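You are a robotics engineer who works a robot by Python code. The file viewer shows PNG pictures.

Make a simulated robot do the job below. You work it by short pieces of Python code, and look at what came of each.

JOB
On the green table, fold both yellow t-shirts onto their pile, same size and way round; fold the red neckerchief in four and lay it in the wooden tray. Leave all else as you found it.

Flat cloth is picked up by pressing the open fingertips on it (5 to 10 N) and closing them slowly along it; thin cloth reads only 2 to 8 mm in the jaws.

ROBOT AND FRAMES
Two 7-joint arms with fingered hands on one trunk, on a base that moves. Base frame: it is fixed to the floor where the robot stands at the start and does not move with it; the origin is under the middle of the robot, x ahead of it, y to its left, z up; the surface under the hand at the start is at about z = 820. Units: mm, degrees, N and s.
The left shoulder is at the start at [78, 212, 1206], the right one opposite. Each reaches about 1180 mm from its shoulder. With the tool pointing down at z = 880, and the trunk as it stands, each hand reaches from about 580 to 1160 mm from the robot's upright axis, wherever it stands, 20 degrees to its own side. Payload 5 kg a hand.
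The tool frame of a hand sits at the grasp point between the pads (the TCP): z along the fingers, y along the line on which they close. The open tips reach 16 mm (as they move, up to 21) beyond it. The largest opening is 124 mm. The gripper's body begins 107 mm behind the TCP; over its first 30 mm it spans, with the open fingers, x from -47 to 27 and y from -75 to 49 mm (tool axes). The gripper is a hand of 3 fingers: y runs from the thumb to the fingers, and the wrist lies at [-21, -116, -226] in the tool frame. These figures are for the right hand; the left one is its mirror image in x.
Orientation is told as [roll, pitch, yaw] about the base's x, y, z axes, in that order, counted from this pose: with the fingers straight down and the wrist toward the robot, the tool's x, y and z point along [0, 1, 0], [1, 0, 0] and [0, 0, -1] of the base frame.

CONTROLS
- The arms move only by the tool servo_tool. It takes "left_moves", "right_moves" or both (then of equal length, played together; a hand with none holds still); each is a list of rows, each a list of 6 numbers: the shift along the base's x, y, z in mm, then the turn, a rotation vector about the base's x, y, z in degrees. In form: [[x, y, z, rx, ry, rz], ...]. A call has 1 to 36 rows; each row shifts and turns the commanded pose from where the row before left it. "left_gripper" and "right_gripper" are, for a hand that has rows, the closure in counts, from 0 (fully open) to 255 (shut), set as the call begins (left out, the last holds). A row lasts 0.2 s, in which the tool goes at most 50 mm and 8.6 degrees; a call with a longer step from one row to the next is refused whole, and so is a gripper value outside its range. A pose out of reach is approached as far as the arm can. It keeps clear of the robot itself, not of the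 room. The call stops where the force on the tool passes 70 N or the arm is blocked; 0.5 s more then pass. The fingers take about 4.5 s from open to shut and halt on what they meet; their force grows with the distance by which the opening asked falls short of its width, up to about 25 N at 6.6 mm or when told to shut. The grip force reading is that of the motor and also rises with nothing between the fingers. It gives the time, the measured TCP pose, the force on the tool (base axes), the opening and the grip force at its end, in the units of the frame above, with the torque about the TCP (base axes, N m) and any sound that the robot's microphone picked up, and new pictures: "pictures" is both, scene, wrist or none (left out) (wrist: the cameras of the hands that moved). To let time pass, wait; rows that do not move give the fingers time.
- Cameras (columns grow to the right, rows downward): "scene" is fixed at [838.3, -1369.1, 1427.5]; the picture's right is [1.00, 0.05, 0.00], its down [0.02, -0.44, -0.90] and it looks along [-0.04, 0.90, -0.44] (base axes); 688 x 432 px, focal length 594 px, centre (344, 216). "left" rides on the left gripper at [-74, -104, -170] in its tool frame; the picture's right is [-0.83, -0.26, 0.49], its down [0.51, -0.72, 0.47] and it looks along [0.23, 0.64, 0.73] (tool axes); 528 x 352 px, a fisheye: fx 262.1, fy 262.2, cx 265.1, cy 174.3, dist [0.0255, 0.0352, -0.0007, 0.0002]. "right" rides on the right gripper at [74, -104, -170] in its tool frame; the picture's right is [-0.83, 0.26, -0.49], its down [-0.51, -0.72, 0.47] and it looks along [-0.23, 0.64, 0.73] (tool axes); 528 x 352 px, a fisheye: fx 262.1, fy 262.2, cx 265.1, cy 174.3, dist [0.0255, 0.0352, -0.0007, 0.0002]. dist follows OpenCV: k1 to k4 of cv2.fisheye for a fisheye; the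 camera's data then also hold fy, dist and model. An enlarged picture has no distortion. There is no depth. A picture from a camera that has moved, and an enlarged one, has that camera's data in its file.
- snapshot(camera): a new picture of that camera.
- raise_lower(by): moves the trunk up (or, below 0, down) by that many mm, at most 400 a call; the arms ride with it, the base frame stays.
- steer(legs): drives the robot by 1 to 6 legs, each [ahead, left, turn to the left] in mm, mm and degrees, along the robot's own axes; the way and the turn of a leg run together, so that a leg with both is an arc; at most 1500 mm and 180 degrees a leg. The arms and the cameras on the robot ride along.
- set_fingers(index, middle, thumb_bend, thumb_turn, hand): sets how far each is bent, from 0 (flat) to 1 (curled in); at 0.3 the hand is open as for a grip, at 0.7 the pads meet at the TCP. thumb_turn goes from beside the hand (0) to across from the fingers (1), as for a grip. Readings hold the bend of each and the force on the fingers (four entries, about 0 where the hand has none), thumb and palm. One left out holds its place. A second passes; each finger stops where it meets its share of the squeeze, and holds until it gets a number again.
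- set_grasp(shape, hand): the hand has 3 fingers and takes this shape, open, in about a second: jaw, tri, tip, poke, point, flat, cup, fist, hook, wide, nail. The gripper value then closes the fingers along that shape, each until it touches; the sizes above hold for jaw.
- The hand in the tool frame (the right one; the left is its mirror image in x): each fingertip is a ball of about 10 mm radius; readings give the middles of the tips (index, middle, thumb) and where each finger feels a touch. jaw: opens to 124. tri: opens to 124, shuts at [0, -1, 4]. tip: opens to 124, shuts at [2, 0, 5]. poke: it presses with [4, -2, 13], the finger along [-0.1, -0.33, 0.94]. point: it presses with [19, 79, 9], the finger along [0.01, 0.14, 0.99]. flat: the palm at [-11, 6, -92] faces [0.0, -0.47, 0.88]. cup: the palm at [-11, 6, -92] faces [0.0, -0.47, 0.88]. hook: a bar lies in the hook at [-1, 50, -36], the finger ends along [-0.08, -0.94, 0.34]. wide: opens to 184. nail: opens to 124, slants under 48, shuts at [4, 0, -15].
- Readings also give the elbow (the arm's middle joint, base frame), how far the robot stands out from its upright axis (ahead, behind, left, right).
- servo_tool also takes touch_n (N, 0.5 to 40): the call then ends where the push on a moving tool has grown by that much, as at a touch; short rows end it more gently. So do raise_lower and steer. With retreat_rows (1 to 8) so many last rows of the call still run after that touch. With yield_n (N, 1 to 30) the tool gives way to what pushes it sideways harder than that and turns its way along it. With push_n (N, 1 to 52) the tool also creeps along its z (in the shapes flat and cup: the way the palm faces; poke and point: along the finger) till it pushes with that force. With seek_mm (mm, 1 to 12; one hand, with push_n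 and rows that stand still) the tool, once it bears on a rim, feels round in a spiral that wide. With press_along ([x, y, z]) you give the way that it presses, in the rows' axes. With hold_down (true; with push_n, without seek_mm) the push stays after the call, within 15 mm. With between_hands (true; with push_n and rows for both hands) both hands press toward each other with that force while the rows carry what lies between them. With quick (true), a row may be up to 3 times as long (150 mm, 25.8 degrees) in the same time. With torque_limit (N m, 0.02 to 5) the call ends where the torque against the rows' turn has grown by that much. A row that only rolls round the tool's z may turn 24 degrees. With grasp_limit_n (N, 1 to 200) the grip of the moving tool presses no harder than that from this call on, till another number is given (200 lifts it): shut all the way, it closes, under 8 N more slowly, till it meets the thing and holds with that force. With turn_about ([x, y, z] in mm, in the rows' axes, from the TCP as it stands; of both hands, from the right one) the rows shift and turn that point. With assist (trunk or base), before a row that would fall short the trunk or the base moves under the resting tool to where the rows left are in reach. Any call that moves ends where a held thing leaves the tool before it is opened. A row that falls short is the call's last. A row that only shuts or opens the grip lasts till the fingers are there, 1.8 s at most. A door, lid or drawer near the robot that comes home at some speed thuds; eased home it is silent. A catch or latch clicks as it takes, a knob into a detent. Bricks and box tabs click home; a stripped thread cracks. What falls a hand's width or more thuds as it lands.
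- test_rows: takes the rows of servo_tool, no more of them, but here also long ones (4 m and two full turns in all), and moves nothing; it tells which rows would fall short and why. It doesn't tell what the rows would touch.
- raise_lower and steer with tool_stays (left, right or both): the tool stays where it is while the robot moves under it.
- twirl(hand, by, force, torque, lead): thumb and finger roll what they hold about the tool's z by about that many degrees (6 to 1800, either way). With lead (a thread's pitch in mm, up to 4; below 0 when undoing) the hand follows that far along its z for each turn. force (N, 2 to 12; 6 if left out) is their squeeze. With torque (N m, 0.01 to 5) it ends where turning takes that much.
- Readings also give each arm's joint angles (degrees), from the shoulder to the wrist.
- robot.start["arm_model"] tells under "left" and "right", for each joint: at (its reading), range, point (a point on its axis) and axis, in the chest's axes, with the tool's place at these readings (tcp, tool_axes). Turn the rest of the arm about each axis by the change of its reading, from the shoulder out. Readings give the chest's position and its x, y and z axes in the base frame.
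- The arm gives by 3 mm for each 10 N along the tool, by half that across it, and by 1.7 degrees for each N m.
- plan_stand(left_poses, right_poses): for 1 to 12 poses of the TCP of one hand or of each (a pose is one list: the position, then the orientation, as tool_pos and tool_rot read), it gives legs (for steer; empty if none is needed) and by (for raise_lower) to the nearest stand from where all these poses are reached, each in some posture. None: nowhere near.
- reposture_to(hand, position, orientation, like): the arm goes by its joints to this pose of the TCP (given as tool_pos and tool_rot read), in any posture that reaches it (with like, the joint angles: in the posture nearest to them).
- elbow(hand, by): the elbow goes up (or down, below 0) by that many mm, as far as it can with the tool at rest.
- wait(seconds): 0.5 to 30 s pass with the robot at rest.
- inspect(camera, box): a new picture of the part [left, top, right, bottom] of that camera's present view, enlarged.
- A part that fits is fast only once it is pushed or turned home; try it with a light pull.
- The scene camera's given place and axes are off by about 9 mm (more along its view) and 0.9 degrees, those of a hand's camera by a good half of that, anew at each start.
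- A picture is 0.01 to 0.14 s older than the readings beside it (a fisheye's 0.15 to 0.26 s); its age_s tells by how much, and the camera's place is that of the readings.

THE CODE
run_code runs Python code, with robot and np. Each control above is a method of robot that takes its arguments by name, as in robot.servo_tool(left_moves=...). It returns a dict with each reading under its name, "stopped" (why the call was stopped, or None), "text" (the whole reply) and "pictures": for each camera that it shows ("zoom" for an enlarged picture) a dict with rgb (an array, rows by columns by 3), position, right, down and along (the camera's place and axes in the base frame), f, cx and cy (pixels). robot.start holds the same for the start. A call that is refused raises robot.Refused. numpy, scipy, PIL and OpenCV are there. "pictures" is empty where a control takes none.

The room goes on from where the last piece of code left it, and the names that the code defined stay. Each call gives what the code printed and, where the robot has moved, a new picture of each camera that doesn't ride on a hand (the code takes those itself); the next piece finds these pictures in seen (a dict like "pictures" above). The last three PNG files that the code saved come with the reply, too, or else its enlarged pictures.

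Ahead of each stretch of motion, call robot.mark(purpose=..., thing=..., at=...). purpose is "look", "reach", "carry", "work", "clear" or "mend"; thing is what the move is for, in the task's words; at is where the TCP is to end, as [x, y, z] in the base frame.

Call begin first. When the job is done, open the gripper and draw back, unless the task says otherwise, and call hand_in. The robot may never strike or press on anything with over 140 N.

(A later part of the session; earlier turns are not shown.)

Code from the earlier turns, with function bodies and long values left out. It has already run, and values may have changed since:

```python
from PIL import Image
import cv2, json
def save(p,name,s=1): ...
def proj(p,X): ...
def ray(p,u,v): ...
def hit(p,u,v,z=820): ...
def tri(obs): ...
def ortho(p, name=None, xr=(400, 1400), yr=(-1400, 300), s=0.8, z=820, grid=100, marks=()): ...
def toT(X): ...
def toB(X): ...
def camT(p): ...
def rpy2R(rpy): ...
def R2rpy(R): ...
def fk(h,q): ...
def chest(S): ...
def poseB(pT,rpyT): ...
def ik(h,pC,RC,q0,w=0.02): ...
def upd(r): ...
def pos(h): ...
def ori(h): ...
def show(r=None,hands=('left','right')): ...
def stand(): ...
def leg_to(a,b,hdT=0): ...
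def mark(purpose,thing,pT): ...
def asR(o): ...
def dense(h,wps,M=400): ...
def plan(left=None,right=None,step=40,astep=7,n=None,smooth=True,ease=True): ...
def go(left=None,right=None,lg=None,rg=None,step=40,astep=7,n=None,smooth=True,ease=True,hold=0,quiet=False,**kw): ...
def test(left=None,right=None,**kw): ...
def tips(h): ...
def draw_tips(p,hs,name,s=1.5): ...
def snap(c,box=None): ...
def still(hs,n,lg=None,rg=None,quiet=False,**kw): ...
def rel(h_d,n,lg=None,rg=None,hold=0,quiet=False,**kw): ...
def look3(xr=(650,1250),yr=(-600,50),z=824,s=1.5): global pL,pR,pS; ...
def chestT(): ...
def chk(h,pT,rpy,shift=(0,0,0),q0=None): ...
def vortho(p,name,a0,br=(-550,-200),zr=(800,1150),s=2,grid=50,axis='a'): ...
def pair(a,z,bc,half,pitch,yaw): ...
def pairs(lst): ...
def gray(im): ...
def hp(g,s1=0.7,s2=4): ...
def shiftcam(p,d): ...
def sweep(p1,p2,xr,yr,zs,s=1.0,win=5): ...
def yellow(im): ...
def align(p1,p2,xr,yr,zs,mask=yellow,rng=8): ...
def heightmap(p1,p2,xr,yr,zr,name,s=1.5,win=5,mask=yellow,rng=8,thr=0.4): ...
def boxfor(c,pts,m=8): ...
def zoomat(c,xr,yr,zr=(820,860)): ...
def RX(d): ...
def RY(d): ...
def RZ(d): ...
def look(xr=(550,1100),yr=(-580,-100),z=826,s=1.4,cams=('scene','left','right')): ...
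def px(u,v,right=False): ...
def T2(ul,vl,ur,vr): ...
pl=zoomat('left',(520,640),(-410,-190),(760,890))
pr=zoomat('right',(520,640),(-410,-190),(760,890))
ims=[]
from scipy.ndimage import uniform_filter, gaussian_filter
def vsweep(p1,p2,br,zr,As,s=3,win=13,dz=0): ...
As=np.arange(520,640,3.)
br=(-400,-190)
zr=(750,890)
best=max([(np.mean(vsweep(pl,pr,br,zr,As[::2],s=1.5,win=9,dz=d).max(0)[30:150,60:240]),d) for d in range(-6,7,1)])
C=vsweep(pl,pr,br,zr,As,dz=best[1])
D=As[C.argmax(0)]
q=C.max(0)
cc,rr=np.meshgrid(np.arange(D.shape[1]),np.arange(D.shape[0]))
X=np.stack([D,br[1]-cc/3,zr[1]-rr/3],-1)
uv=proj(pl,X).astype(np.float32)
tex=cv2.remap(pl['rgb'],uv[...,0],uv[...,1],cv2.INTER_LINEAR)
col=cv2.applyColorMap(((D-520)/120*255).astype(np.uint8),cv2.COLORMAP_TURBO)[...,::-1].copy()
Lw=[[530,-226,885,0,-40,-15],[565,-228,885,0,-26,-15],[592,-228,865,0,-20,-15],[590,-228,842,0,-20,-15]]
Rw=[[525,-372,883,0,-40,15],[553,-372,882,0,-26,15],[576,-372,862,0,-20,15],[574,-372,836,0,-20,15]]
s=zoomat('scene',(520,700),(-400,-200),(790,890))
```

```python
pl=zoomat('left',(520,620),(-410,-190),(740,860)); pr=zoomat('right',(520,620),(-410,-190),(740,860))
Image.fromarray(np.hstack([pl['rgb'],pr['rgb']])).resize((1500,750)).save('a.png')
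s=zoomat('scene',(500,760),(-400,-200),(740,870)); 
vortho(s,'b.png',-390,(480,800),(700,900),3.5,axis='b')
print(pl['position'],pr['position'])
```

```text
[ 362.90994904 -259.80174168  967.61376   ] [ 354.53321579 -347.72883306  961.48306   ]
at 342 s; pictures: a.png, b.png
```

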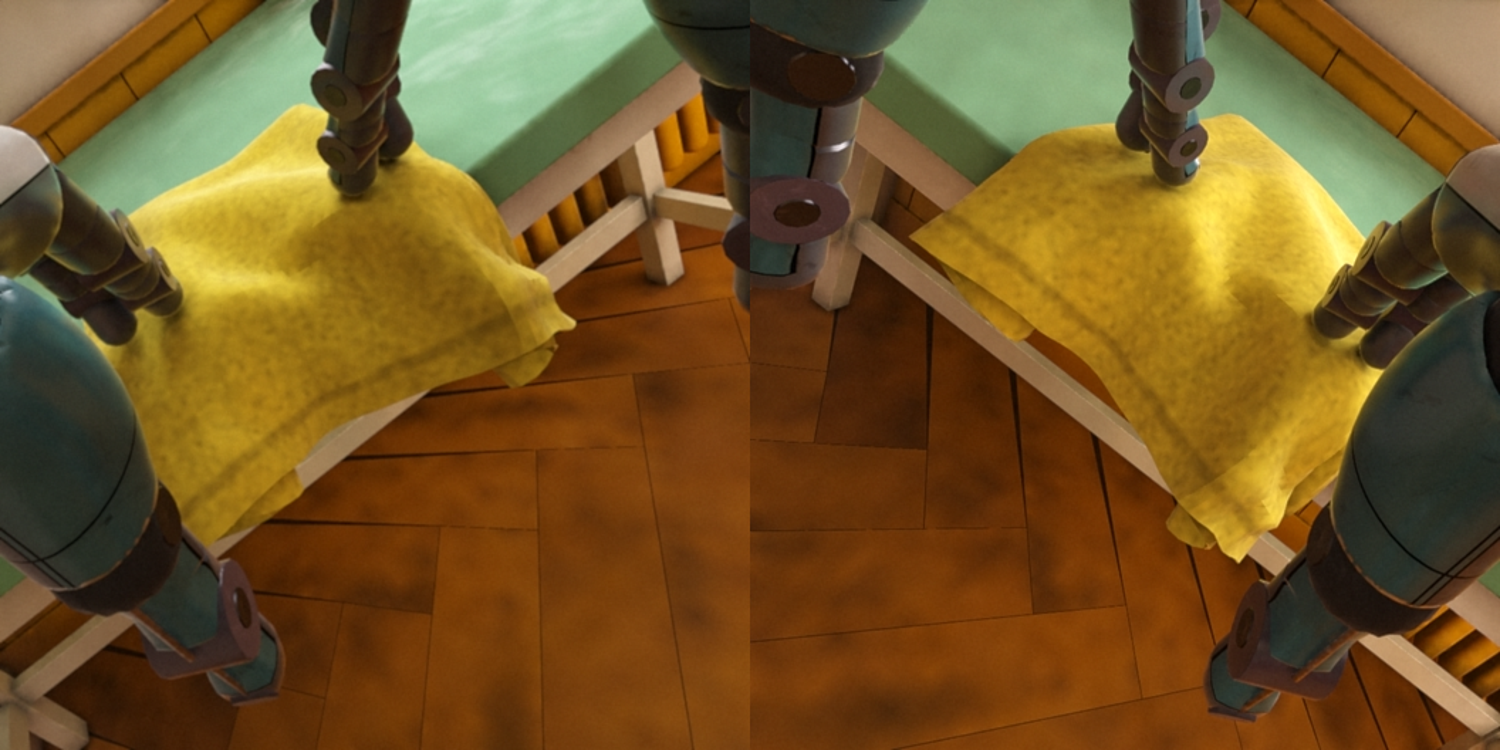

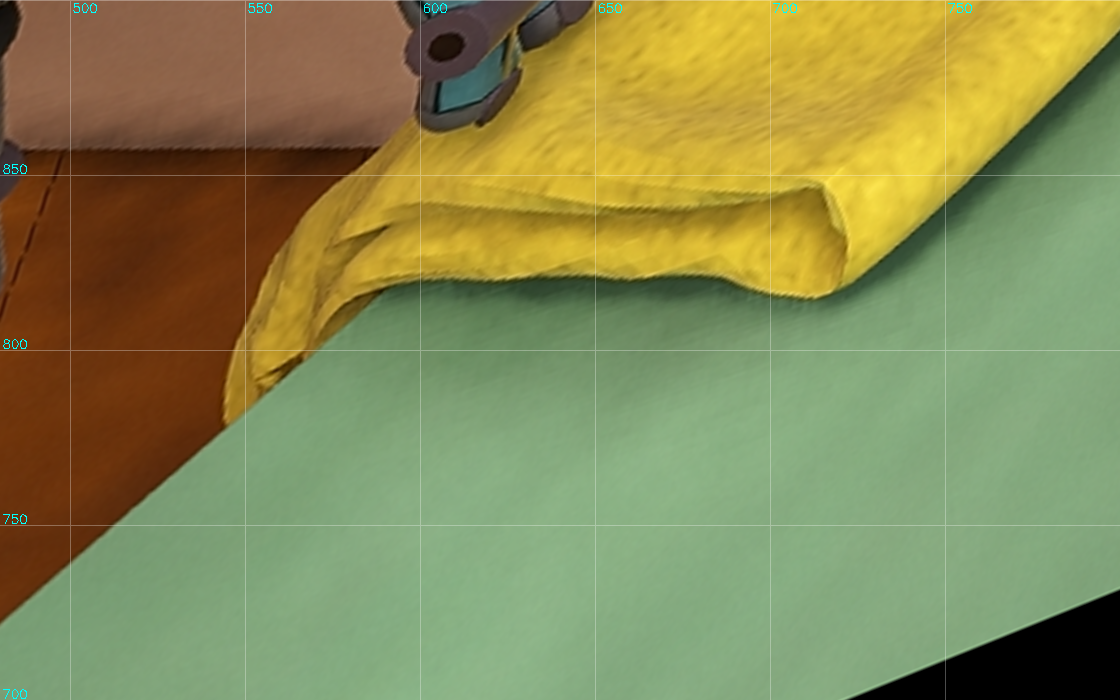

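```python
k=528/750
def T2(ul,vl,ur,vr): 
    X,e=tri([(pl,ul*k,vl*k),(pr,(ur-750)*k,vr*k)]); return X.round(),e
print('hem R',T2(577,325,1240,561)); print('hem L',T2(212,545,910,238))
print('low R',T2(515,387,1172,535),T2(515,387,1205,548)); print('low L',T2(302,490,1028,340))
print('fold R',T2(303,104,1400,330) if False else hit(pl,303*k,104*k,845).round(),'fold L',hit(pr,(1060-750)*k,128*k,845).round())
Hf,_=heightmap(pl,pr,(480,780),(-420,-180),(750,870),'h.png',s=2.4)
ortho(s,'b.png',(480,880),(-480,-120),2,832,50)
```

```text
hem R (array([ 529., -379.,  766.]), [3.0, 3.0])
hem L (array([ 517., -214.,  807.]), [1.0, 1.0])
low R (array([ 542., -352.,  741.]), [1.4, 1.4]) (array([ 577., -369.,  703.]), [5.1, 5.1])
low L (array([ 551., -250.,  767.]), [3.7, 3.7])
fold R [ 711. -393.  845.] fold L [ 582. -210.  845.]
align 0.61520875 3.0
at 342 s; pictures: h.png, b.png
```

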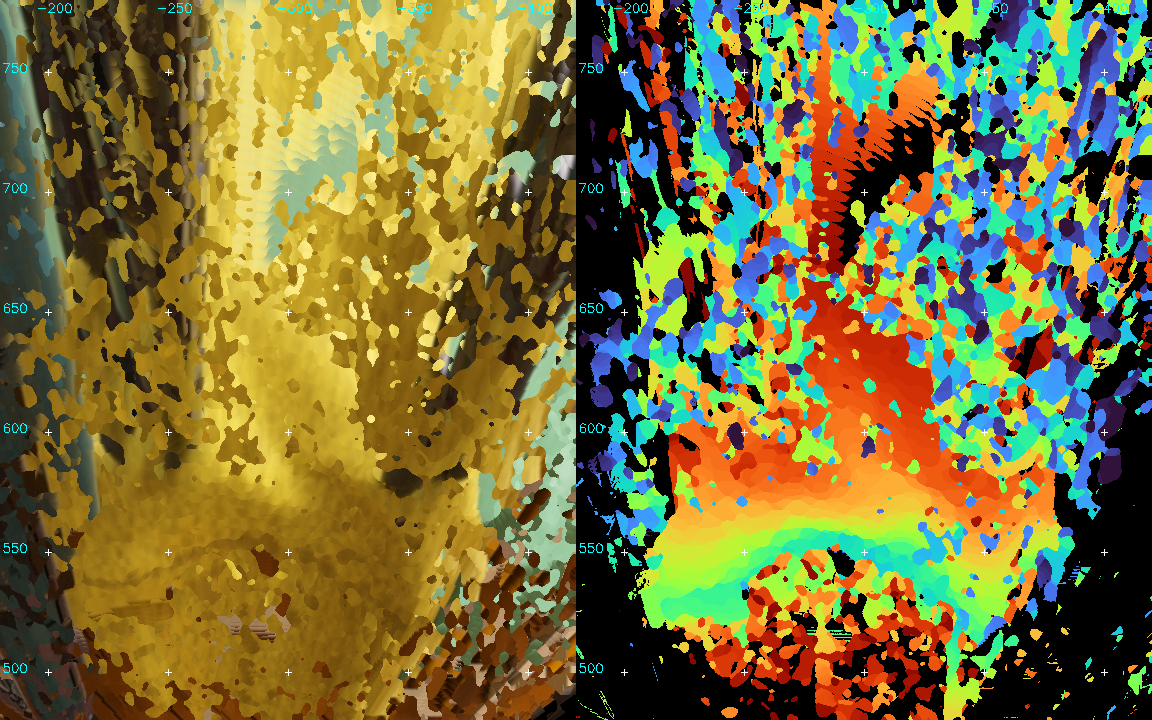

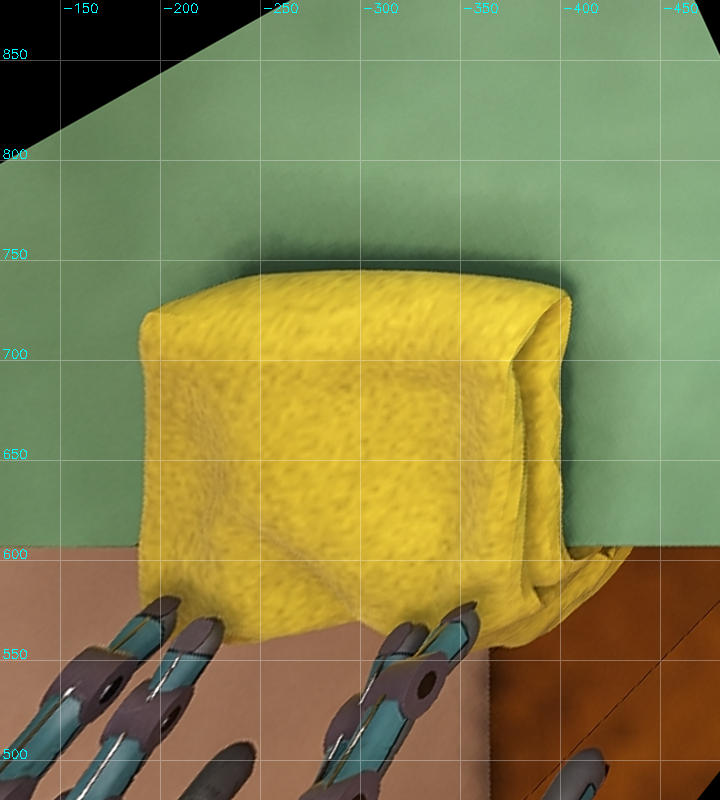

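```python
print([(j['range']) for j in robot.start['arm_model']['right']['joints']] if 'joints' in robot.start['arm_model']['right'] else robot.start['arm_model']['right'].keys())
def from_tip(h,tipT,rpy,w,which):
    # TCP such that thumb ('t') or mid-point of the fingers ('f') is at tipT, opening w
    R=rpy2R(rpy) if not isinstance(rpy,np.ndarray) else rpy
    sg=1 if h=='right' else -1
    o=np.array([0,-(w/2+10),3.]) if which=='t' else np.array([-3.5*sg,w/2+10,4.5])
    return list(np.array(tipT,float)-R@o)+list(rpy)
print(from_tip('right',(587,-358.5,853),[0,-20,15],114,'f'),pos('right'))
for pitch in (-55,-65,-75):
  for sh in (0,-100,-180):
    print(pitch,sh,chk('left',(590,-228,800),[0,pitch,-14],shift=(sh,0,0))[:3],chk('right',(590,-372,800),[0,pitch,14],shift=(sh,0,0))[:3])
```

```text
dict_keys(['at', 'range', 'point', 'axis', 'slides', 'tcp', 'tool_axes'])
[np.float64(523.7933700694144), np.float64(-371.81269881475794), np.float64(834.3132671907168), 0, -20, 15] [ 523.70847522 -371.78748364  835.5       ]
-55 0 ([-7.0, 25.0, -1.0, 118.0, 1.0, 6.0, 21.0], 0.0, 0.0) ([52.0, 28.0, -91.0, 112.0, -64.0, -74.0, 96.0], 0.0, 0.0)
-55 -100 ([7.0, 27.0, -5.0, 110.0, 1.0, 2.0, 23.0], 0.0, 0.0) ([56.0, 26.0, -86.0, 104.0, -59.0, -66.0, 100.0], 0.0, 0.0)
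-55 -180 ([17.0, 27.0, -10.0, 101.0, 1.0, 1.0, 25.0], 0.0, 0.0) ([60.0, 24.0, -83.0, 96.0, -57.0, -60.0, 103.0], 0.0, 0.0)
-65 0 ([-6.0, 22.0, -0.0, 112.0, 3.0, 21.0, 16.0], 0.0, 0.0) ([55.0, 27.0, -98.0, 107.0, -75.0, -80.0, 105.0], 0.0, 0.0)
-65 -100 ([7.0, 23.0, -4.0, 104.0, 3.0, 17.0, 18.0], 0.0, 0.0) ([60.0, 25.0, -94.0, 99.0, -70.0, -73.0, 110.0], 0.0, 0.0)
-65 -180 ([17.0, 23.0, -7.0, 96.0, 3.0, 16.0, 20.0], 0.0, 0.0) ([63.0, 23.0, -91.0, 90.0, -68.0, -67.0, 115.0], 0.0, 0.0)
-75 0 ([-4.0, 20.0, -1.0, 106.0, 5.0, 35.0, 13.0], 0.0, 0.0) ([58.0, 24.0, -104.0, 100.0, -83.0, -88.0, 112.0], 0.0, 0.0)
-75 -100 ([8.0, 20.0, -4.0, 97.0, 5.0, 31.0, 15.0], 0.0, 0.0) ([63.0, 23.0, -100.0, 92.0, -78.0, -82.0, 118.0], 0.0, 0.0)
-75 -180 ([18.0, 20.0, -7.0, 89.0, 4.0, 31.0, 16.0], 0.0, 0.0) ([63.0, 20.0, -94.0, 83.0, -79.0, -74.0, 123.0], 0.0, 0.0)
at 342 s; pictures: none, as the robot has not moved
```

```python
mark('reach','yellow t-shirt',(598,-228,805))
W=115
Lw=[from_tip('left',(607,-241,859),[0,-25,-15],W,'f'),from_tip('left',(618,-241,860),[0,-35,-15],W,'f'),from_tip('left',(620,-241,866),[0,-52,-14],W,'f'),from_tip('left',(570,-222,740),[0,-68,-14],W,'t')]
Rw=[from_tip('right',(605,-359,852),[0,-25,15],W,'f'),from_tip('right',(622,-359,853),[0,-35,15],W,'f'),from_tip('right',(623,-359,862),[0,-52,14],W,'f'),from_tip('right',(570,-374,737),[0,-68,14],W,'t')]
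print(np.round(Lw),np.round(Rw))
test(Lw,Rw)
go(Lw[:3],Rw[:3],step=12,astep=5)
print(tips('left').round(),tips('right').round())
pl=zoomat('left',(520,620),(-410,-190),(730,870)); pr=zoomat('right',(520,620),(-410,-190),(730,870))
Image.fromarray(np.hstack([pl['rgb'],pr['rgb']])).resize((1500,750)).save('a.png')
s=zoomat('scene',(500,760),(-400,-200),(740,870)); 
vortho(s,'b.png',-390,(480,800),(700,900),3.5,axis='b');
```

```text
[[ 545. -228.  835.    0.  -25.  -15.]
 [ 561. -229.  825.    0.  -35.  -15.]
 [ 575. -233.  816.    0.  -52.  -14.]
 [ 592. -227.  804.    0.  -68.  -14.]] [[ 543. -372.  828.    0.  -25.   15.]
 [ 565. -371.  818.    0.  -35.   15.]
 [ 578. -367.  812.    0.  -52.   14.]
 [ 592. -369.  801.    0.  -68.   14.]]
every row is in reach
left fingertips at the last pose, as now bent (base frame): [[482.0, -457.0, 864.0], [497.0, -437.0, 864.0], [445.0, -419.0, 738.0]]
right fingertips at the last pose, as now bent (base frame): [[442.0, -559.0, 861.0], [438.0, -584.0, 861.0], [388.0, -561.0, 736.0]]
t 344.0 stopped: None
  left [ 574.4 -233.4  815.2] [ -0.2 -52.1 -13.9] F [-1.  -0.1 -0.9] w 116.3 gf 0.0 ff [0.0, 0.1, 0.0, 0.0, 0.0, 0.0] q [ -9.  26.  -0. 123.  -7.   1.  29.] el [-93. -61. 907.]
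  right [ 578.9 -366.7  811.5] [ -0.2 -52.   14.3] F [ 0.6 -0.3  0.5] w 113.9 gf 0.0 ff [0.0, 0.0, 0.0, 0.0, 0.1, 0.1] q [ 45.  28. -83. 116. -63. -70.  89.] el [ 280. -886.  888.]
[[ 616. -253.  865.]
 [ 622. -229.  865.]
 [ 535. -223.  759.]] [[ 621. -346.  860.]
 [ 627. -371.  861.]
 [ 540. -376.  755.]]
at 344 s; pictures: scene, a.png, b.png
```

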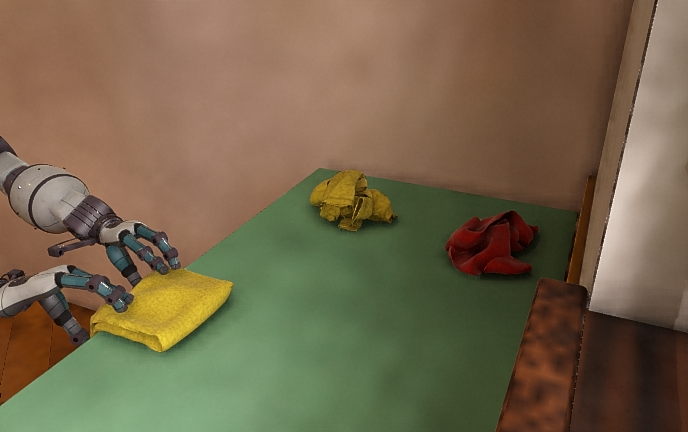

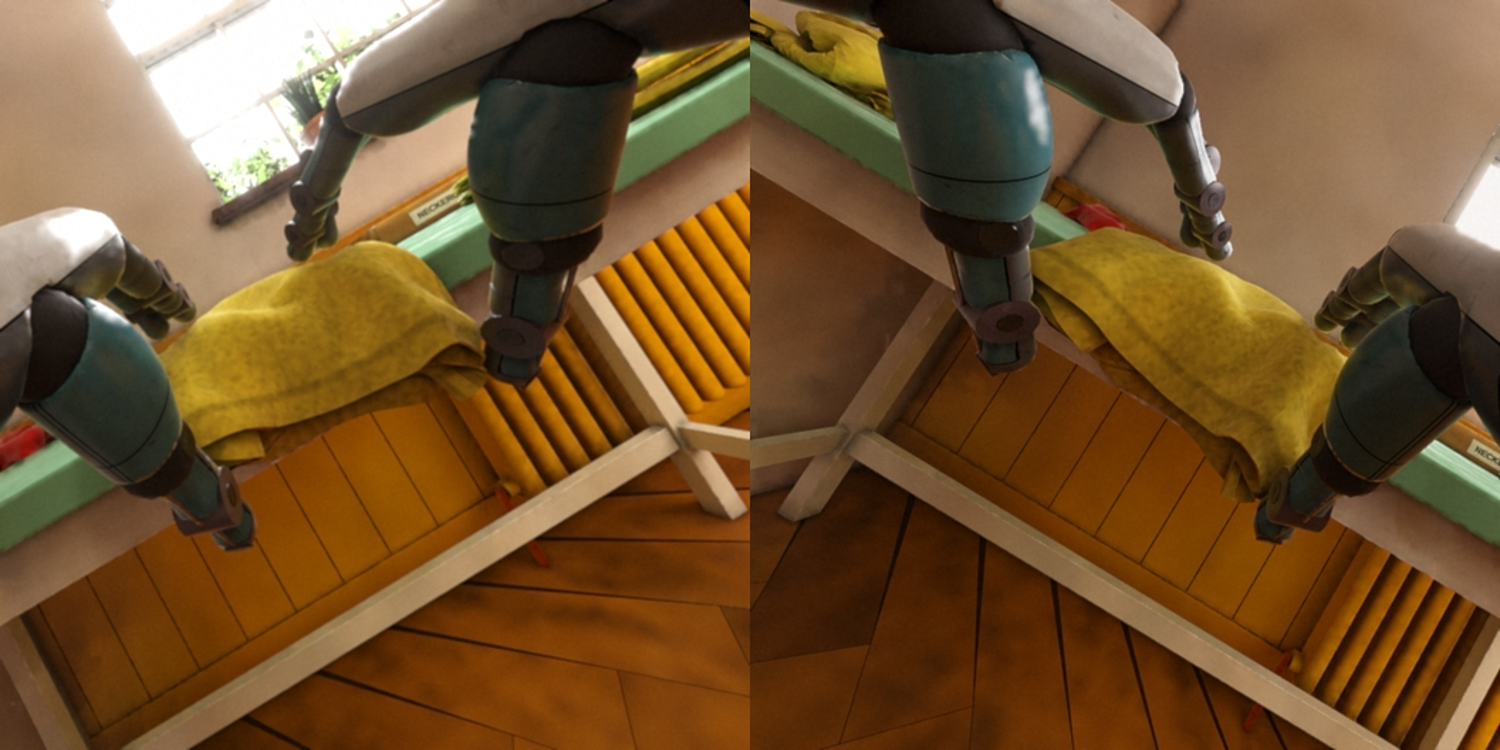

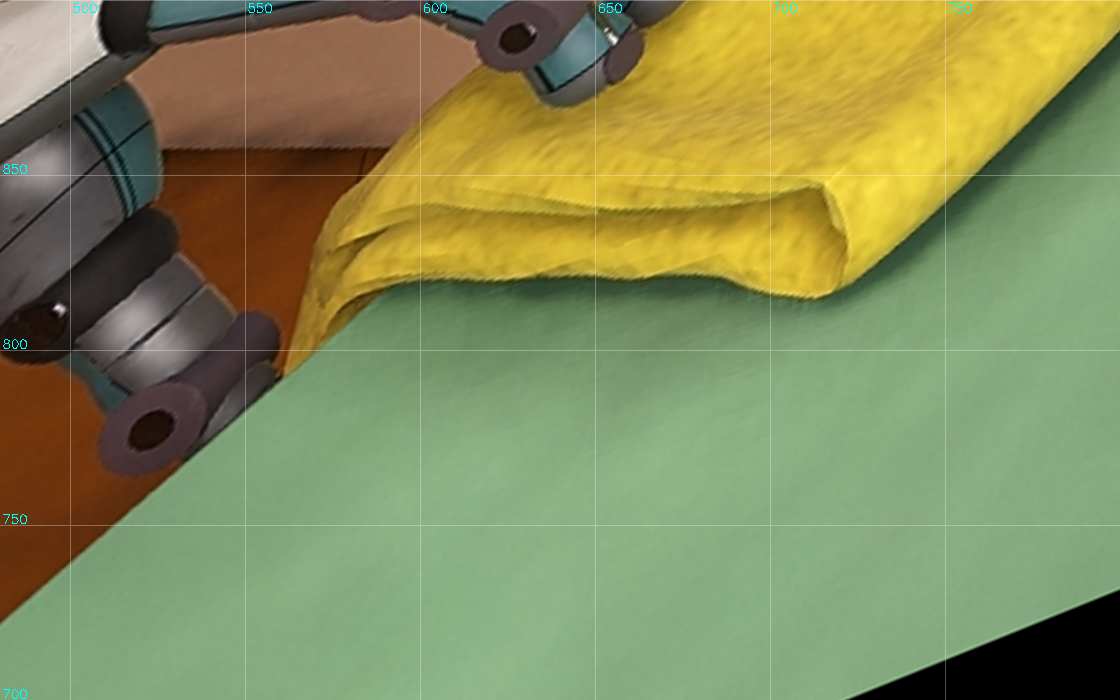

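```python
W=123
Lw=[from_tip('left',(540,-224,746),[0,-58,-14],W,'t'),from_tip('left',(556,-226,738),[0,-66,-14],W,'t'),from_tip('left',(572,-228,738),[0,-72,-14],W,'t')]
Rw=[from_tip('right',(536,-375,736),[0,-58,14],W,'t'),from_tip('right',(552,-373,723),[0,-66,14],W,'t'),from_tip('right',(572,-371,722),[0,-72,14],W,'t')]
go(Lw,Rw,lg=0,rg=0,step=10,astep=4)
print(tips('left').round(),tips('right').round())
pl=zoomat('left',(520,620),(-410,-190),(720,860)); pr=zoomat('right',(520,620),(-410,-190),(720,860))
Image.fromarray(np.hstack([pl['rgb'],pr['rgb']])).resize((1500,750)).save('a.png')
```

```text
t 345.7 stopped: None
  left [ 592.1 -232.4  807.1] [  0.4 -72.1 -14.3] F [-1.2  0.1 -1. ] w 121.0 gf 0.0 ff [0.0, 0.0, 0.1, 0.0, 0.1, 0.1] q [ -5.  15.   3. 109.  -8.  30.  24.] el [ -78. -145.  865.]
  right [ 590.8 -367.2  791.2] [ -0.1 -72.1  14. ] F [0.5 0.  0.7] w 122.9 gf 0.0 ff [0.0, 0.1, 0.0, 0.1, 0.0, 0.0] q [ 45.  25. -88. 100. -90. -74. 110.] el [ 280. -865.  879.]
[[ 616. -248.  872.]
 [ 622. -224.  875.]
 [ 573. -228.  737.]] [[ 614. -352.  855.]
 [ 621. -376.  858.]
 [ 571. -372.  721.]]
at 346 s; pictures: scene, a.png
```

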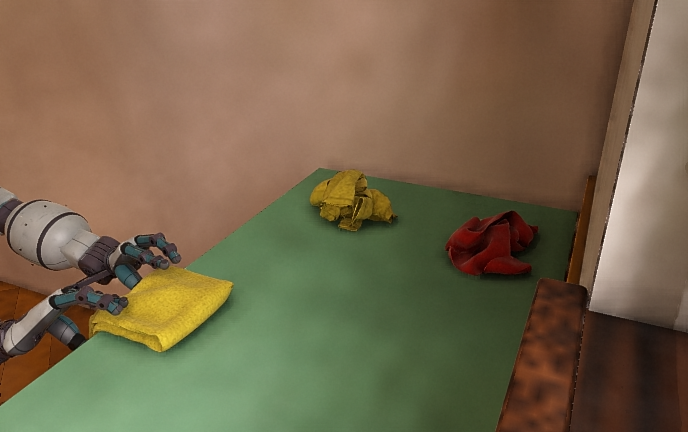

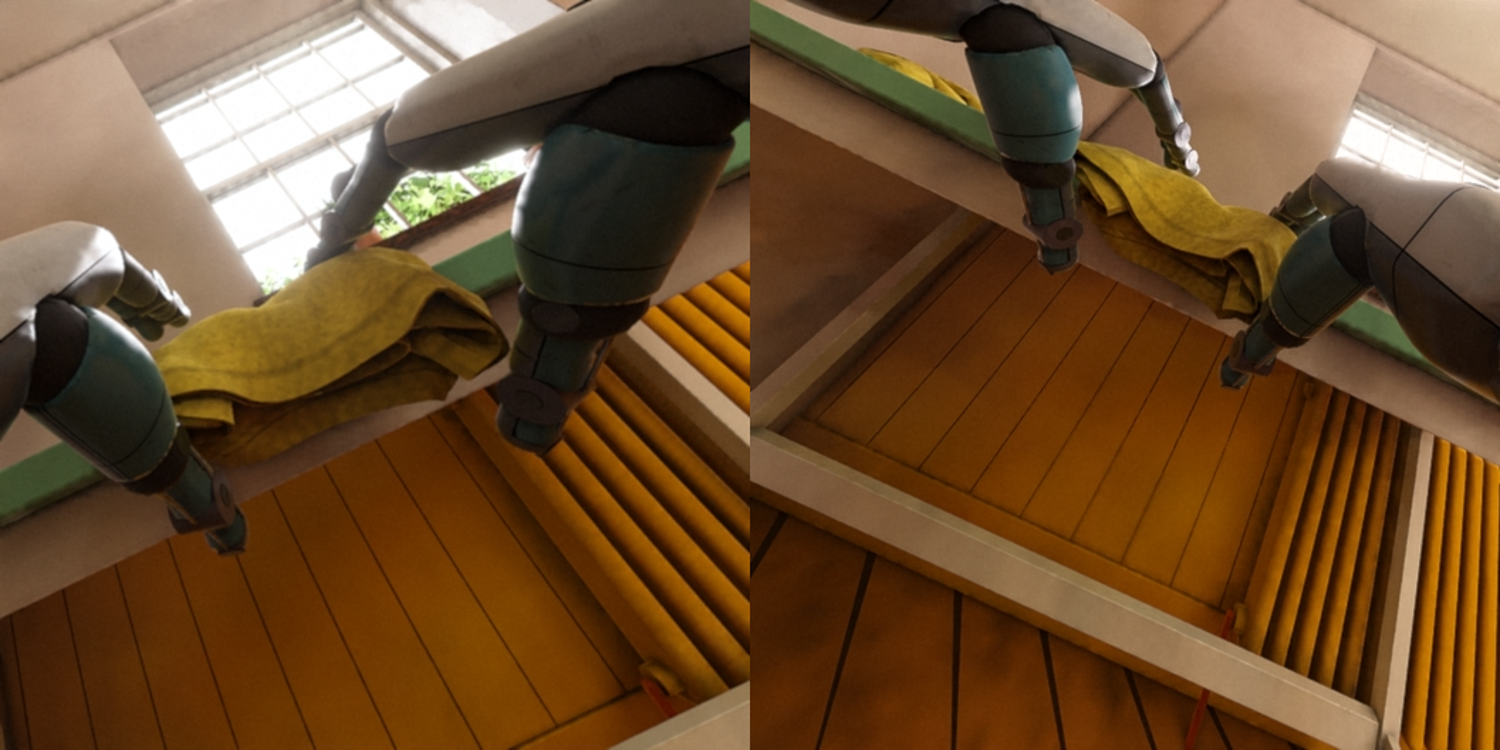

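```python
pl=zoomat('left',(560,580),(-400,-215),(750,820)); pr=zoomat('right',(560,580),(-400,-215),(750,820))
def gam(im,g=0.6): return (255*(im/255.)**g).astype(np.uint8)
Image.fromarray(gam(np.hstack([pl['rgb'],pr['rgb']]))).resize((1584,792),Image.BICUBIC).save('a.png')
print(pl['position'],pr['position'])
As=np.arange(510,620,3.); br=(-400,-190); zr=(730,850)
best=max([(np.mean(vsweep(pl,pr,br,zr,As[::2],s=1.5,win=9,dz=d).max(0)[30:130,60:240]),d) for d in range(-6,7,1)]); print(best)
C=vsweep(pl,pr,br,zr,As,dz=best[1],win=11); D=As[C.argmax(0)]; q=C.max(0)
cc,rr=np.meshgrid(np.arange(D.shape[1]),np.arange(D.shape[0])); X=np.stack([D,br[1]-cc/3,zr[1]-rr/3],-1); uv=proj(pl,X).astype(np.float32)
tex=gam(cv2.remap(pl['rgb'],uv[...,0],uv[...,1],cv2.INTER_LINEAR))
col=cv2.applyColorMap(((D-510)/110*255).astype(np.uint8),cv2.COLORMAP_TURBO)[...,::-1].copy(); col[(q<0.5)]=0
for z in range(740,850,10):
    for b in range(-385,-190,18):
        r,c=int((zr[1]-z)*3),int((br[1]-b)*3)
        if col[r,c].any(): cv2.putText(col,str(int(D[r,c])),(c-12,r+4),0,0.42,(255,255,255),1)
for z in range(740,850,20): cv2.putText(tex,str(z),(2,int((zr[1]-z)*3)+4),0,0.42,(0,255,255),1)
for b in range(-380,-190,20): cv2.putText(tex,str(b),(int((br[1]-b)*3)-18,12),0,0.42,(0,255,255),1)
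Image.fromarray(np.hstack([tex,col])).save('b.png')
```

```text
[ 384.15382883 -256.95081041  763.15      ] [ 383.31146516 -349.21313203  744.4613    ]
(np.float32(0.65643084), 0)
at 346 s; pictures: a.png, b.png
```

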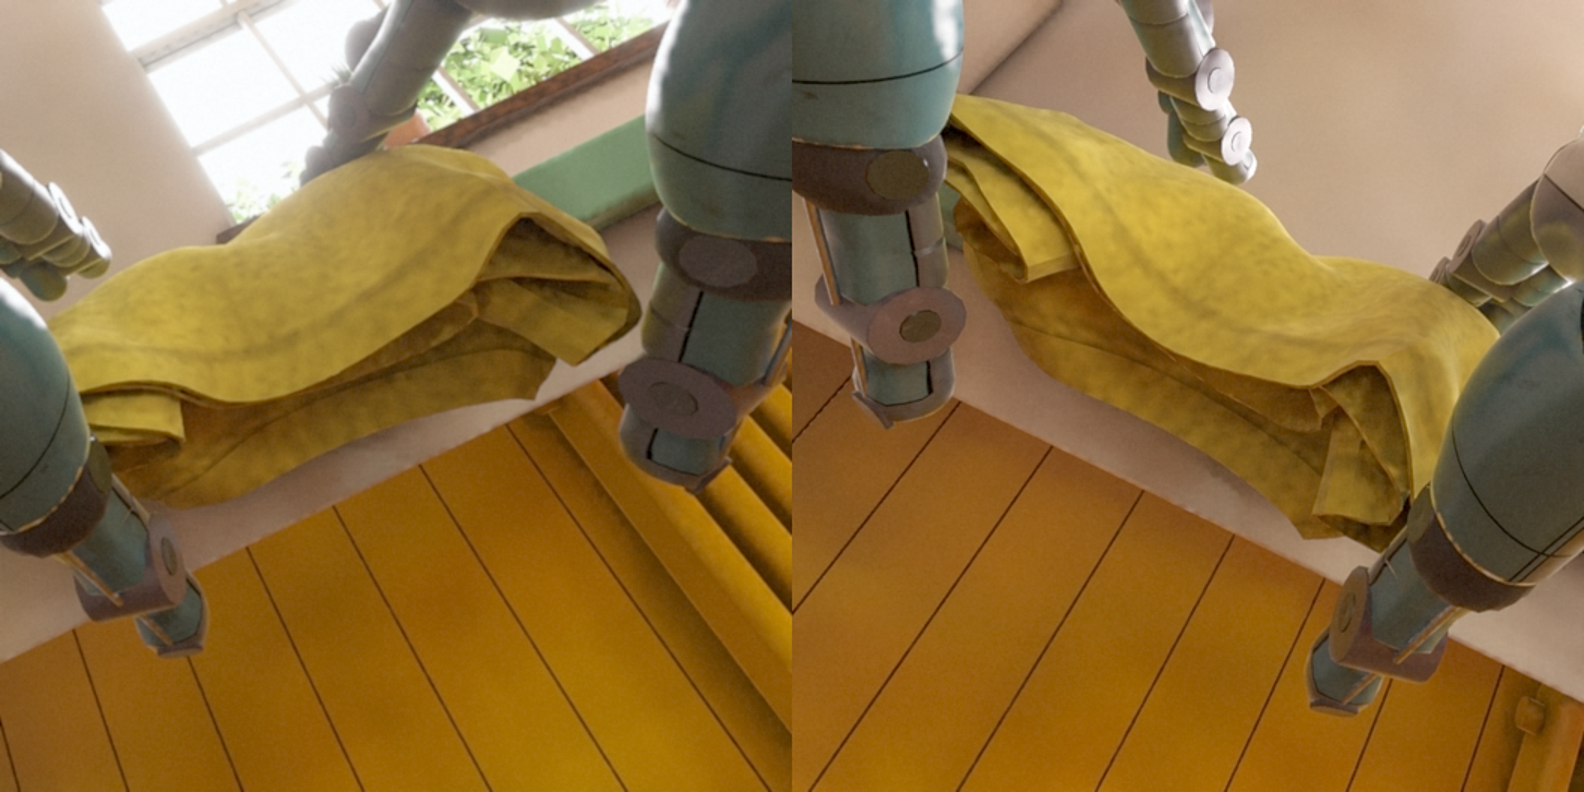

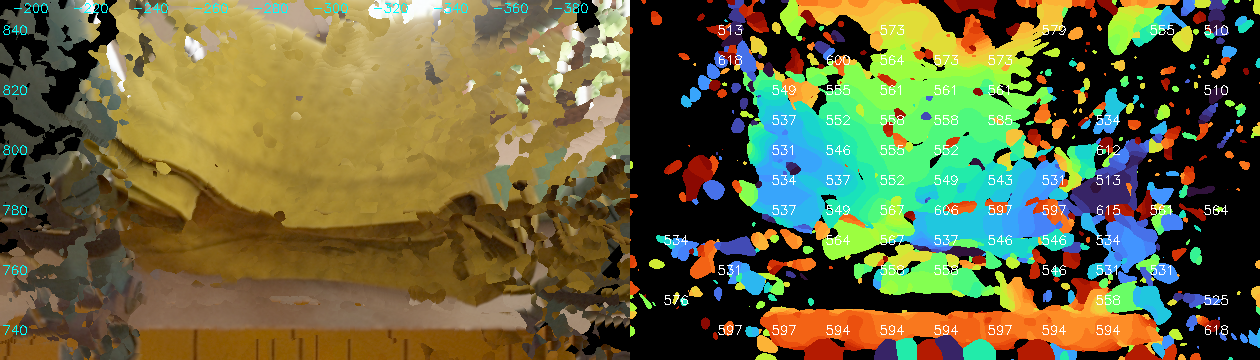

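```python
from scipy.spatial.transform import Rotation as Rot
def rows_of(h,poses):
    p=np.array(pos(h),float); R=ori(h); out=[]
    R=asR(R)
    for w in poses:
        q=np.array(w[:3],float); Q=rpy2R(w[3:6])
        out.append(list(map(float,toB(q-p)))+list(map(float,toB(Rot.from_matrix(Q@R.T).as_rotvec(degrees=True))))); p,R=q,Q
    return out
def gorows(L,R,lg=None,rg=None,quiet=False,**kw):
    a={}
    if L is not None: a['left_moves']=rows_of('left',L)
    if R is not None: a['right_moves']=rows_of('right',R)
    if lg is not None: a['left_gripper']=int(lg)
    if rg is not None: a['right_gripper']=int(rg)
    r=upd(robot.servo_tool(**a,**kw))
    if not quiet or r['stopped']: show(hands=[k[:-6] for k in a if k.endswith('_moves')])
    return r
n=13; t=np.arange(1,n+1)/n
def path(h,keys):
    K=np.array(keys,float); out=[]
    for x in t:
        a,b,z,pi,w=[np.interp(x,K[:,0],K[:,i]) for i in range(1,6)]
        out.append(from_tip(h,(a,b,z),[0,pi,-14 if h=='left' else 14],w,'t'))
    return out
Lp=path('left',[(0,573,-228,737,-72,121),(0.5,573,-229,776,-78,88),(0.75,568,-229,789,-78,71),(1,560,-229,798,-76,55)])
Rp=path('right',[(0,571,-372,721,-72,123),(0.5,573,-371,767,-78,88),(0.75,567,-371,782,-78,71),(1,557,-371,794,-76,55)])
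print(np.round(rows_of('left',Lp)[:3],1),np.round(rows_of('right',Rp)[:3],1))
print(robot.test_rows(left_moves=rows_of('left',Lp),right_moves=rows_of('right',Rp))['text'])
```

```text
[[-2.3  1.1  1.7 -0.6 -0.6 -0.1]
 [-1.5  0.9  3.8 -0.5 -0.7  0. ]
 [-1.4  0.9  3.8 -0.5 -0.7  0. ]] [[-2.6  0.6  3.5 -0.1 -0.8  0.1]
 [-1.5  0.3  4.8 -0.1 -0.9 -0. ]
 [-1.4  0.3  4.7 -0.1 -0.9 -0. ]]
every row is in reach
left fingertips at the last pose, as now bent (base frame): [[450.0, -446.0, 901.0], [465.0, -426.0, 904.0], [425.0, -416.0, 765.0]]
right fingertips at the last pose, as now bent (base frame): [[406.0, -547.0, 897.0], [404.0, -572.0, 900.0], [368.0, -551.0, 760.0]]
at 346 s; pictures: scene
```

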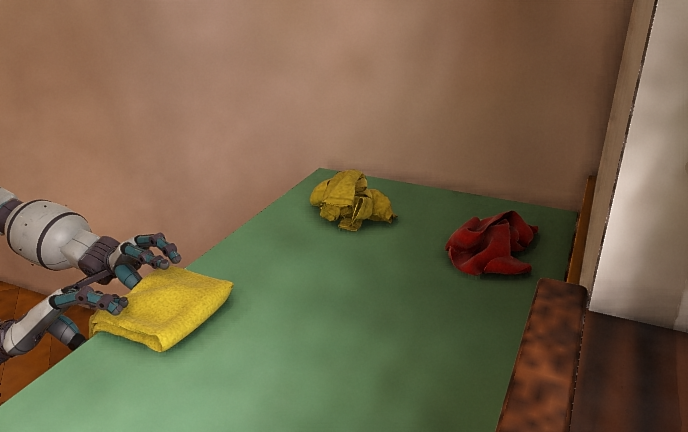

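```python
mark('reach','yellow t-shirt',(568,-231,832))
gorows(Lp,Rp,lg=143,rg=143)
print(tips('left').round(),tips('right').round())
pl=zoomat('left',(560,580),(-410,-195),(760,850)); pr=zoomat('right',(560,580),(-410,-195),(760,850))
Image.fromarray(gam(np.hstack([pl['rgb'],pr['rgb']]))).resize((1584,792),Image.BICUBIC).save('a.png')
s=zoomat('scene',(480,760),(-400,-200),(760,880)); save(s,'b.png',1.4)
```

```text
t 348.9 stopped: None
  left [ 565.2 -230.7  835. ] [ -0.1 -75.9 -14. ] F [-1.1  0.2 -1.2] w 53.8 gf 0.1 ff [0.0, 0.0, 0.0, 0.1, 0.0, 0.0] q [ -8.  14.   5. 112.  -8.  34.  25.] el [-102. -154.  872.]
  right [ 562.7 -369.   830.9] [  0.8 -76.   13.1] F [ 0.7 -0.1  0.6] w 54.4 gf 0.0 ff [0.1, 0.0, 0.0, 0.0, 0.0, 0.1] q [ 45.  26. -89. 105. -93. -77. 107.] el [ 277. -876.  881.]
[[ 576. -242.  869.]
 [ 582. -220.  869.]
 [ 560. -230.  797.]] [[ 574. -357.  866.]
 [ 580. -380.  866.]
 [ 556. -370.  793.]]
at 349 s; pictures: scene, a.png, b.png
```

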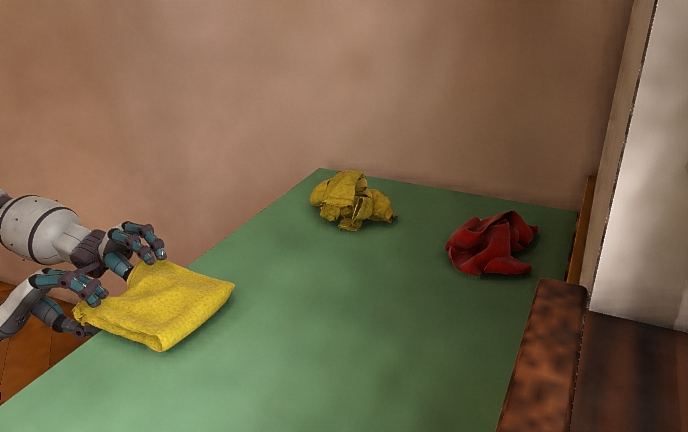

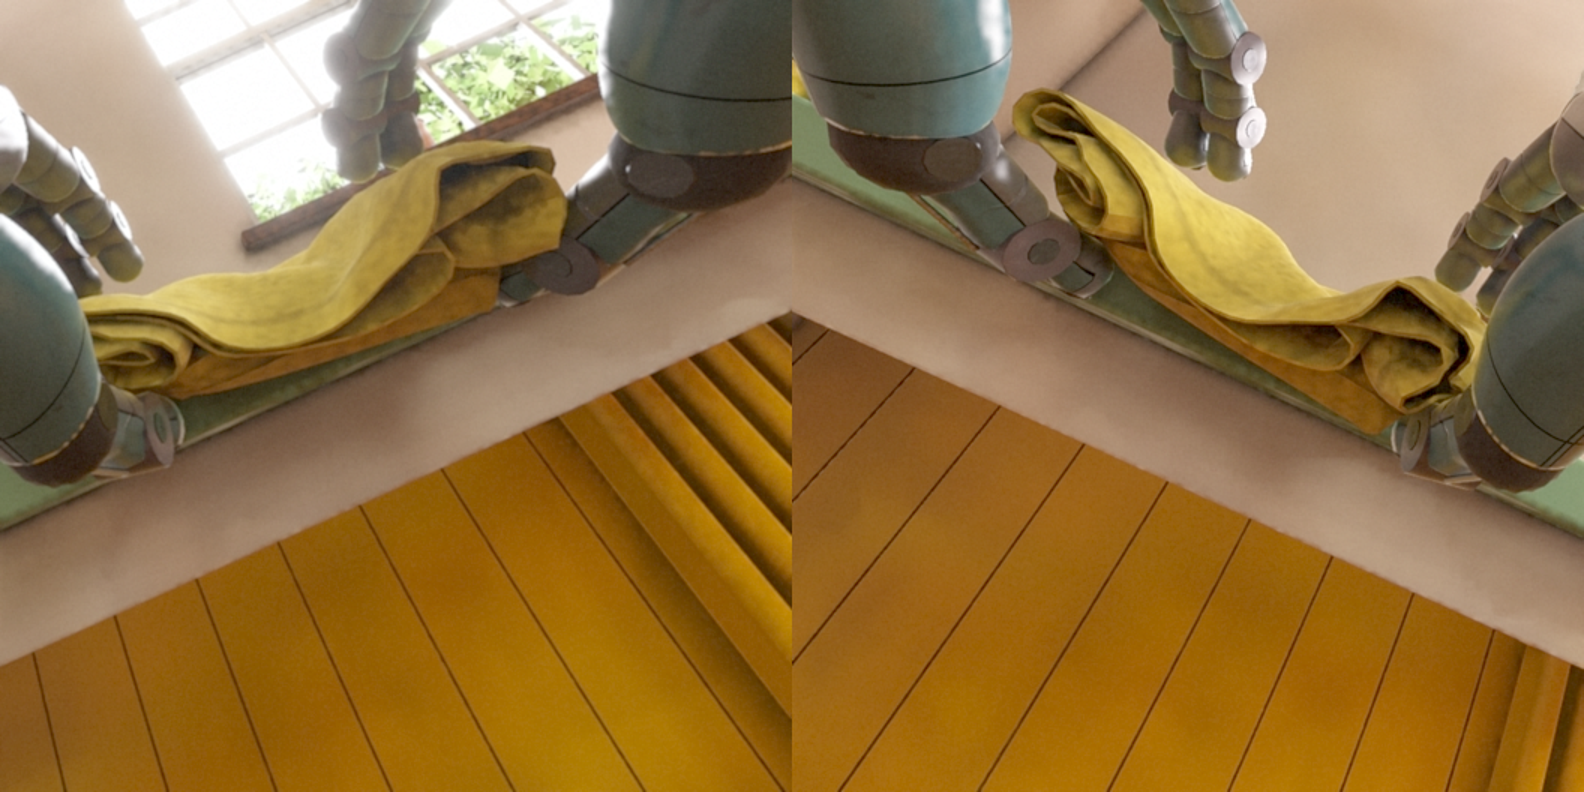

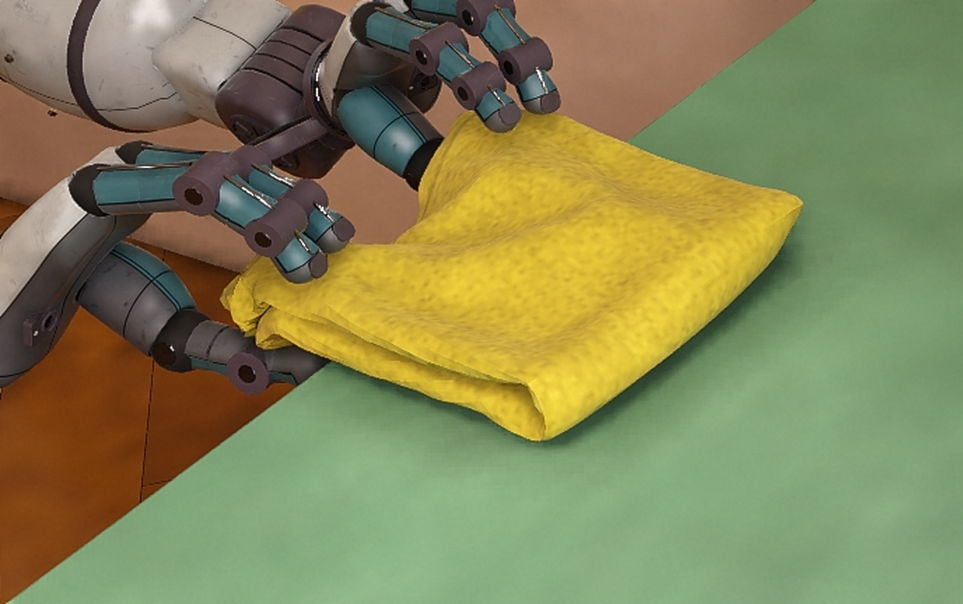

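```python
mark('reach','yellow t-shirt',(558,-230,829))
rel({'left':[-6,0,-5],'right':[-5,0,-4]},6,lg=255,rg=255,hold=6,grasp_limit_n=16)
pl=zoomat('left',(560,580),(-410,-195),(770,860)); pr=zoomat('right',(560,580),(-410,-195),(770,860))
Image.fromarray(gam(np.hstack([pl['rgb'],pr['rgb']]))).resize((1400,700),Image.BICUBIC).save('a.png')
s=zoomat('scene',(480,760),(-400,-200),(760,880)); save(s,'b.png',1.4)
stand()
```

```text
t 352.0 stopped: None
  left [ 559.1 -230.9  830.4] [ -0.1 -76.1 -14. ] F [-0.9 -0.   0. ] w 0.0 gf 15.4 ff [0.1, 0.0, 0.0, 0.1, 0.0, 0.0] q [ -8.  14.   5. 112.  -8.  34.  25.] el [-106. -157.  874.]
  right [ 558.1 -369.4  827.2] [  0.9 -76.1  13. ] F [ 0.6 -0.3  1.6] w 0.0 gf 15.6 ff [0.0, 0.0, 0.0, 0.1, 0.0, 0.0] q [ 45.  26. -89. 105. -94. -77. 107.] el [ 274. -875.  879.]
at 352 s; pictures: scene, a.png, b.png
```

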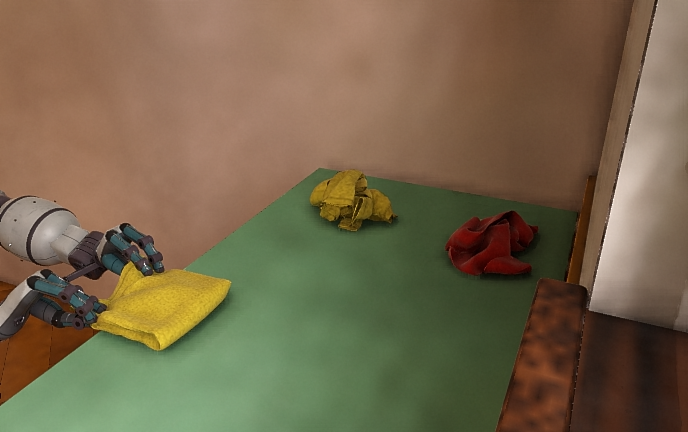

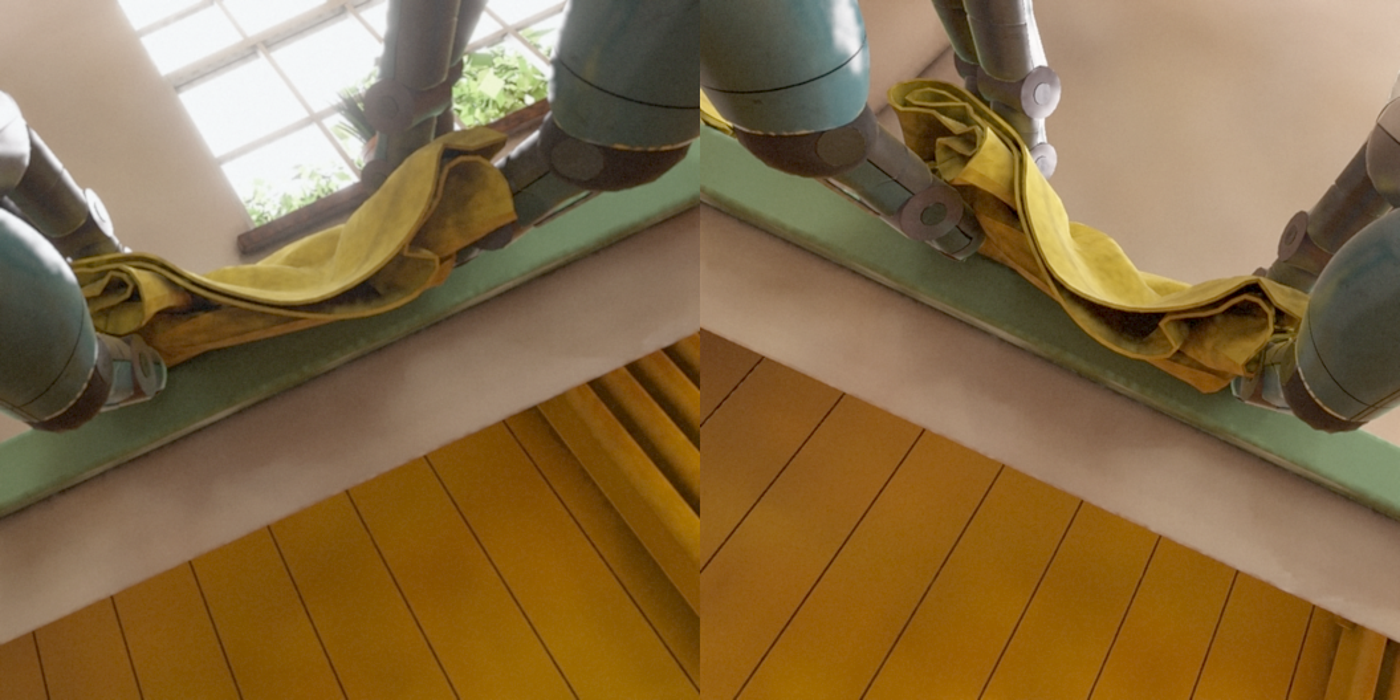

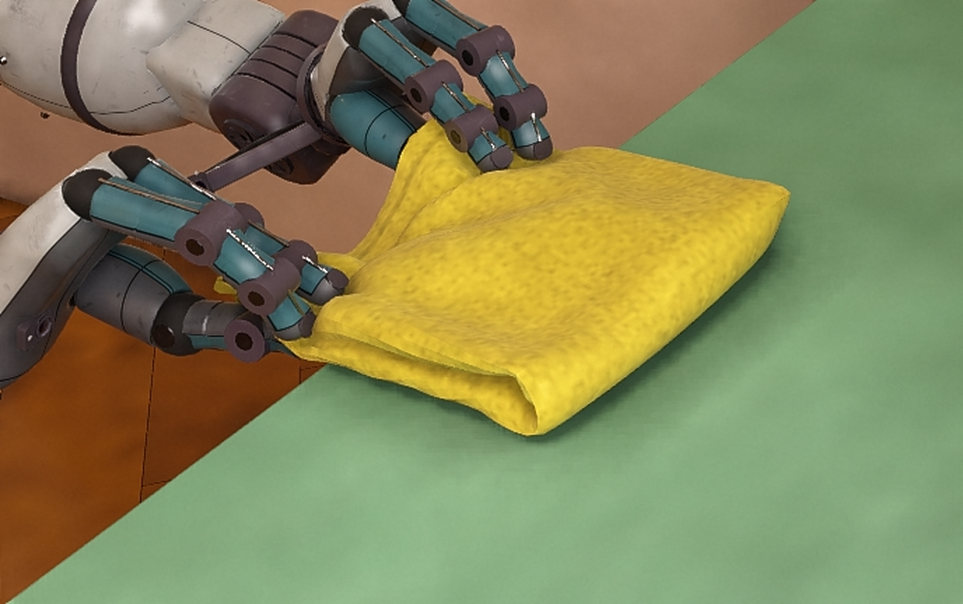

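```python
print(stand())
R0={h:rpy2R([0,-76,y]) for h,y in (('left',-14),('right',14))}
def rigid(lst):
    L=[];R=[]
    for a,b,z,pitch,hd,half in lst:
        M=RZ(hd)@RY(pitch+76)
        for h,o,sg in (('left',L,1),('right',R,-1)):
            o.append((np.array([a,b,z],float)+RZ(hd)@np.array([0,sg*half,0.]),M@R0[h]))
    return L,R
print(np.round(RY(76)@rpy2R([0,-76,0])-rpy2R([0,0,0]),3))
lift=[(570,-300,890,-64,0,70),(615,-300,975,-45,0,71),(665,-310,1050,-28,0,72),(680,-380,1095,-20,-1,72)]
over=[(672,-560,1100,-16,-3,72),(660,-745,1085,-12,-6,72)]
lay=[(662,-751,1030,-8,-6,72),(720,-757,1000,5,-6,72),(790,-765,935,20,-6,72),(836,-770,882,32,-6,72)]
test(*rigid(lift+over+lay))
for w in (over[-1],lay[-1]):
    L,R=rigid([w]); print(chk('left',L[0][0],L[0][1]),chk('right',R[0][0],R[0][1]))
print(np.round(robot.start['arm_model']['right']['range']))
```

```text
[ 4.06935214e+01 -4.84322431e+02  3.00000000e-01]
Traceback (most recent call last):
  File "code105", line 10, in <module>
    print(np.round(RY(76)@rpy2R([0,-76,0])-rpy2R([0,0,0]),3))
                          ~~~~~^^^^^^^^^^^
  File "code8", line 5, in rpy2R
    def rpy2R(rpy): return Rot.from_euler('xyz',rpy,degrees=True).as_matrix()@R0
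                           ~~~~~~~~~~~~~~~~~~~~~~~~~~~~~~~~~~~~~~~~~~~~~~~~~~^~~
ValueError: matmul: Input operand 1 does not have enough dimensions (has 0, gufunc core with signature (n?,k),(k,m?)->(n?,m?) requires 1)
at 352 s; pictures: none, as the robot has not moved
```

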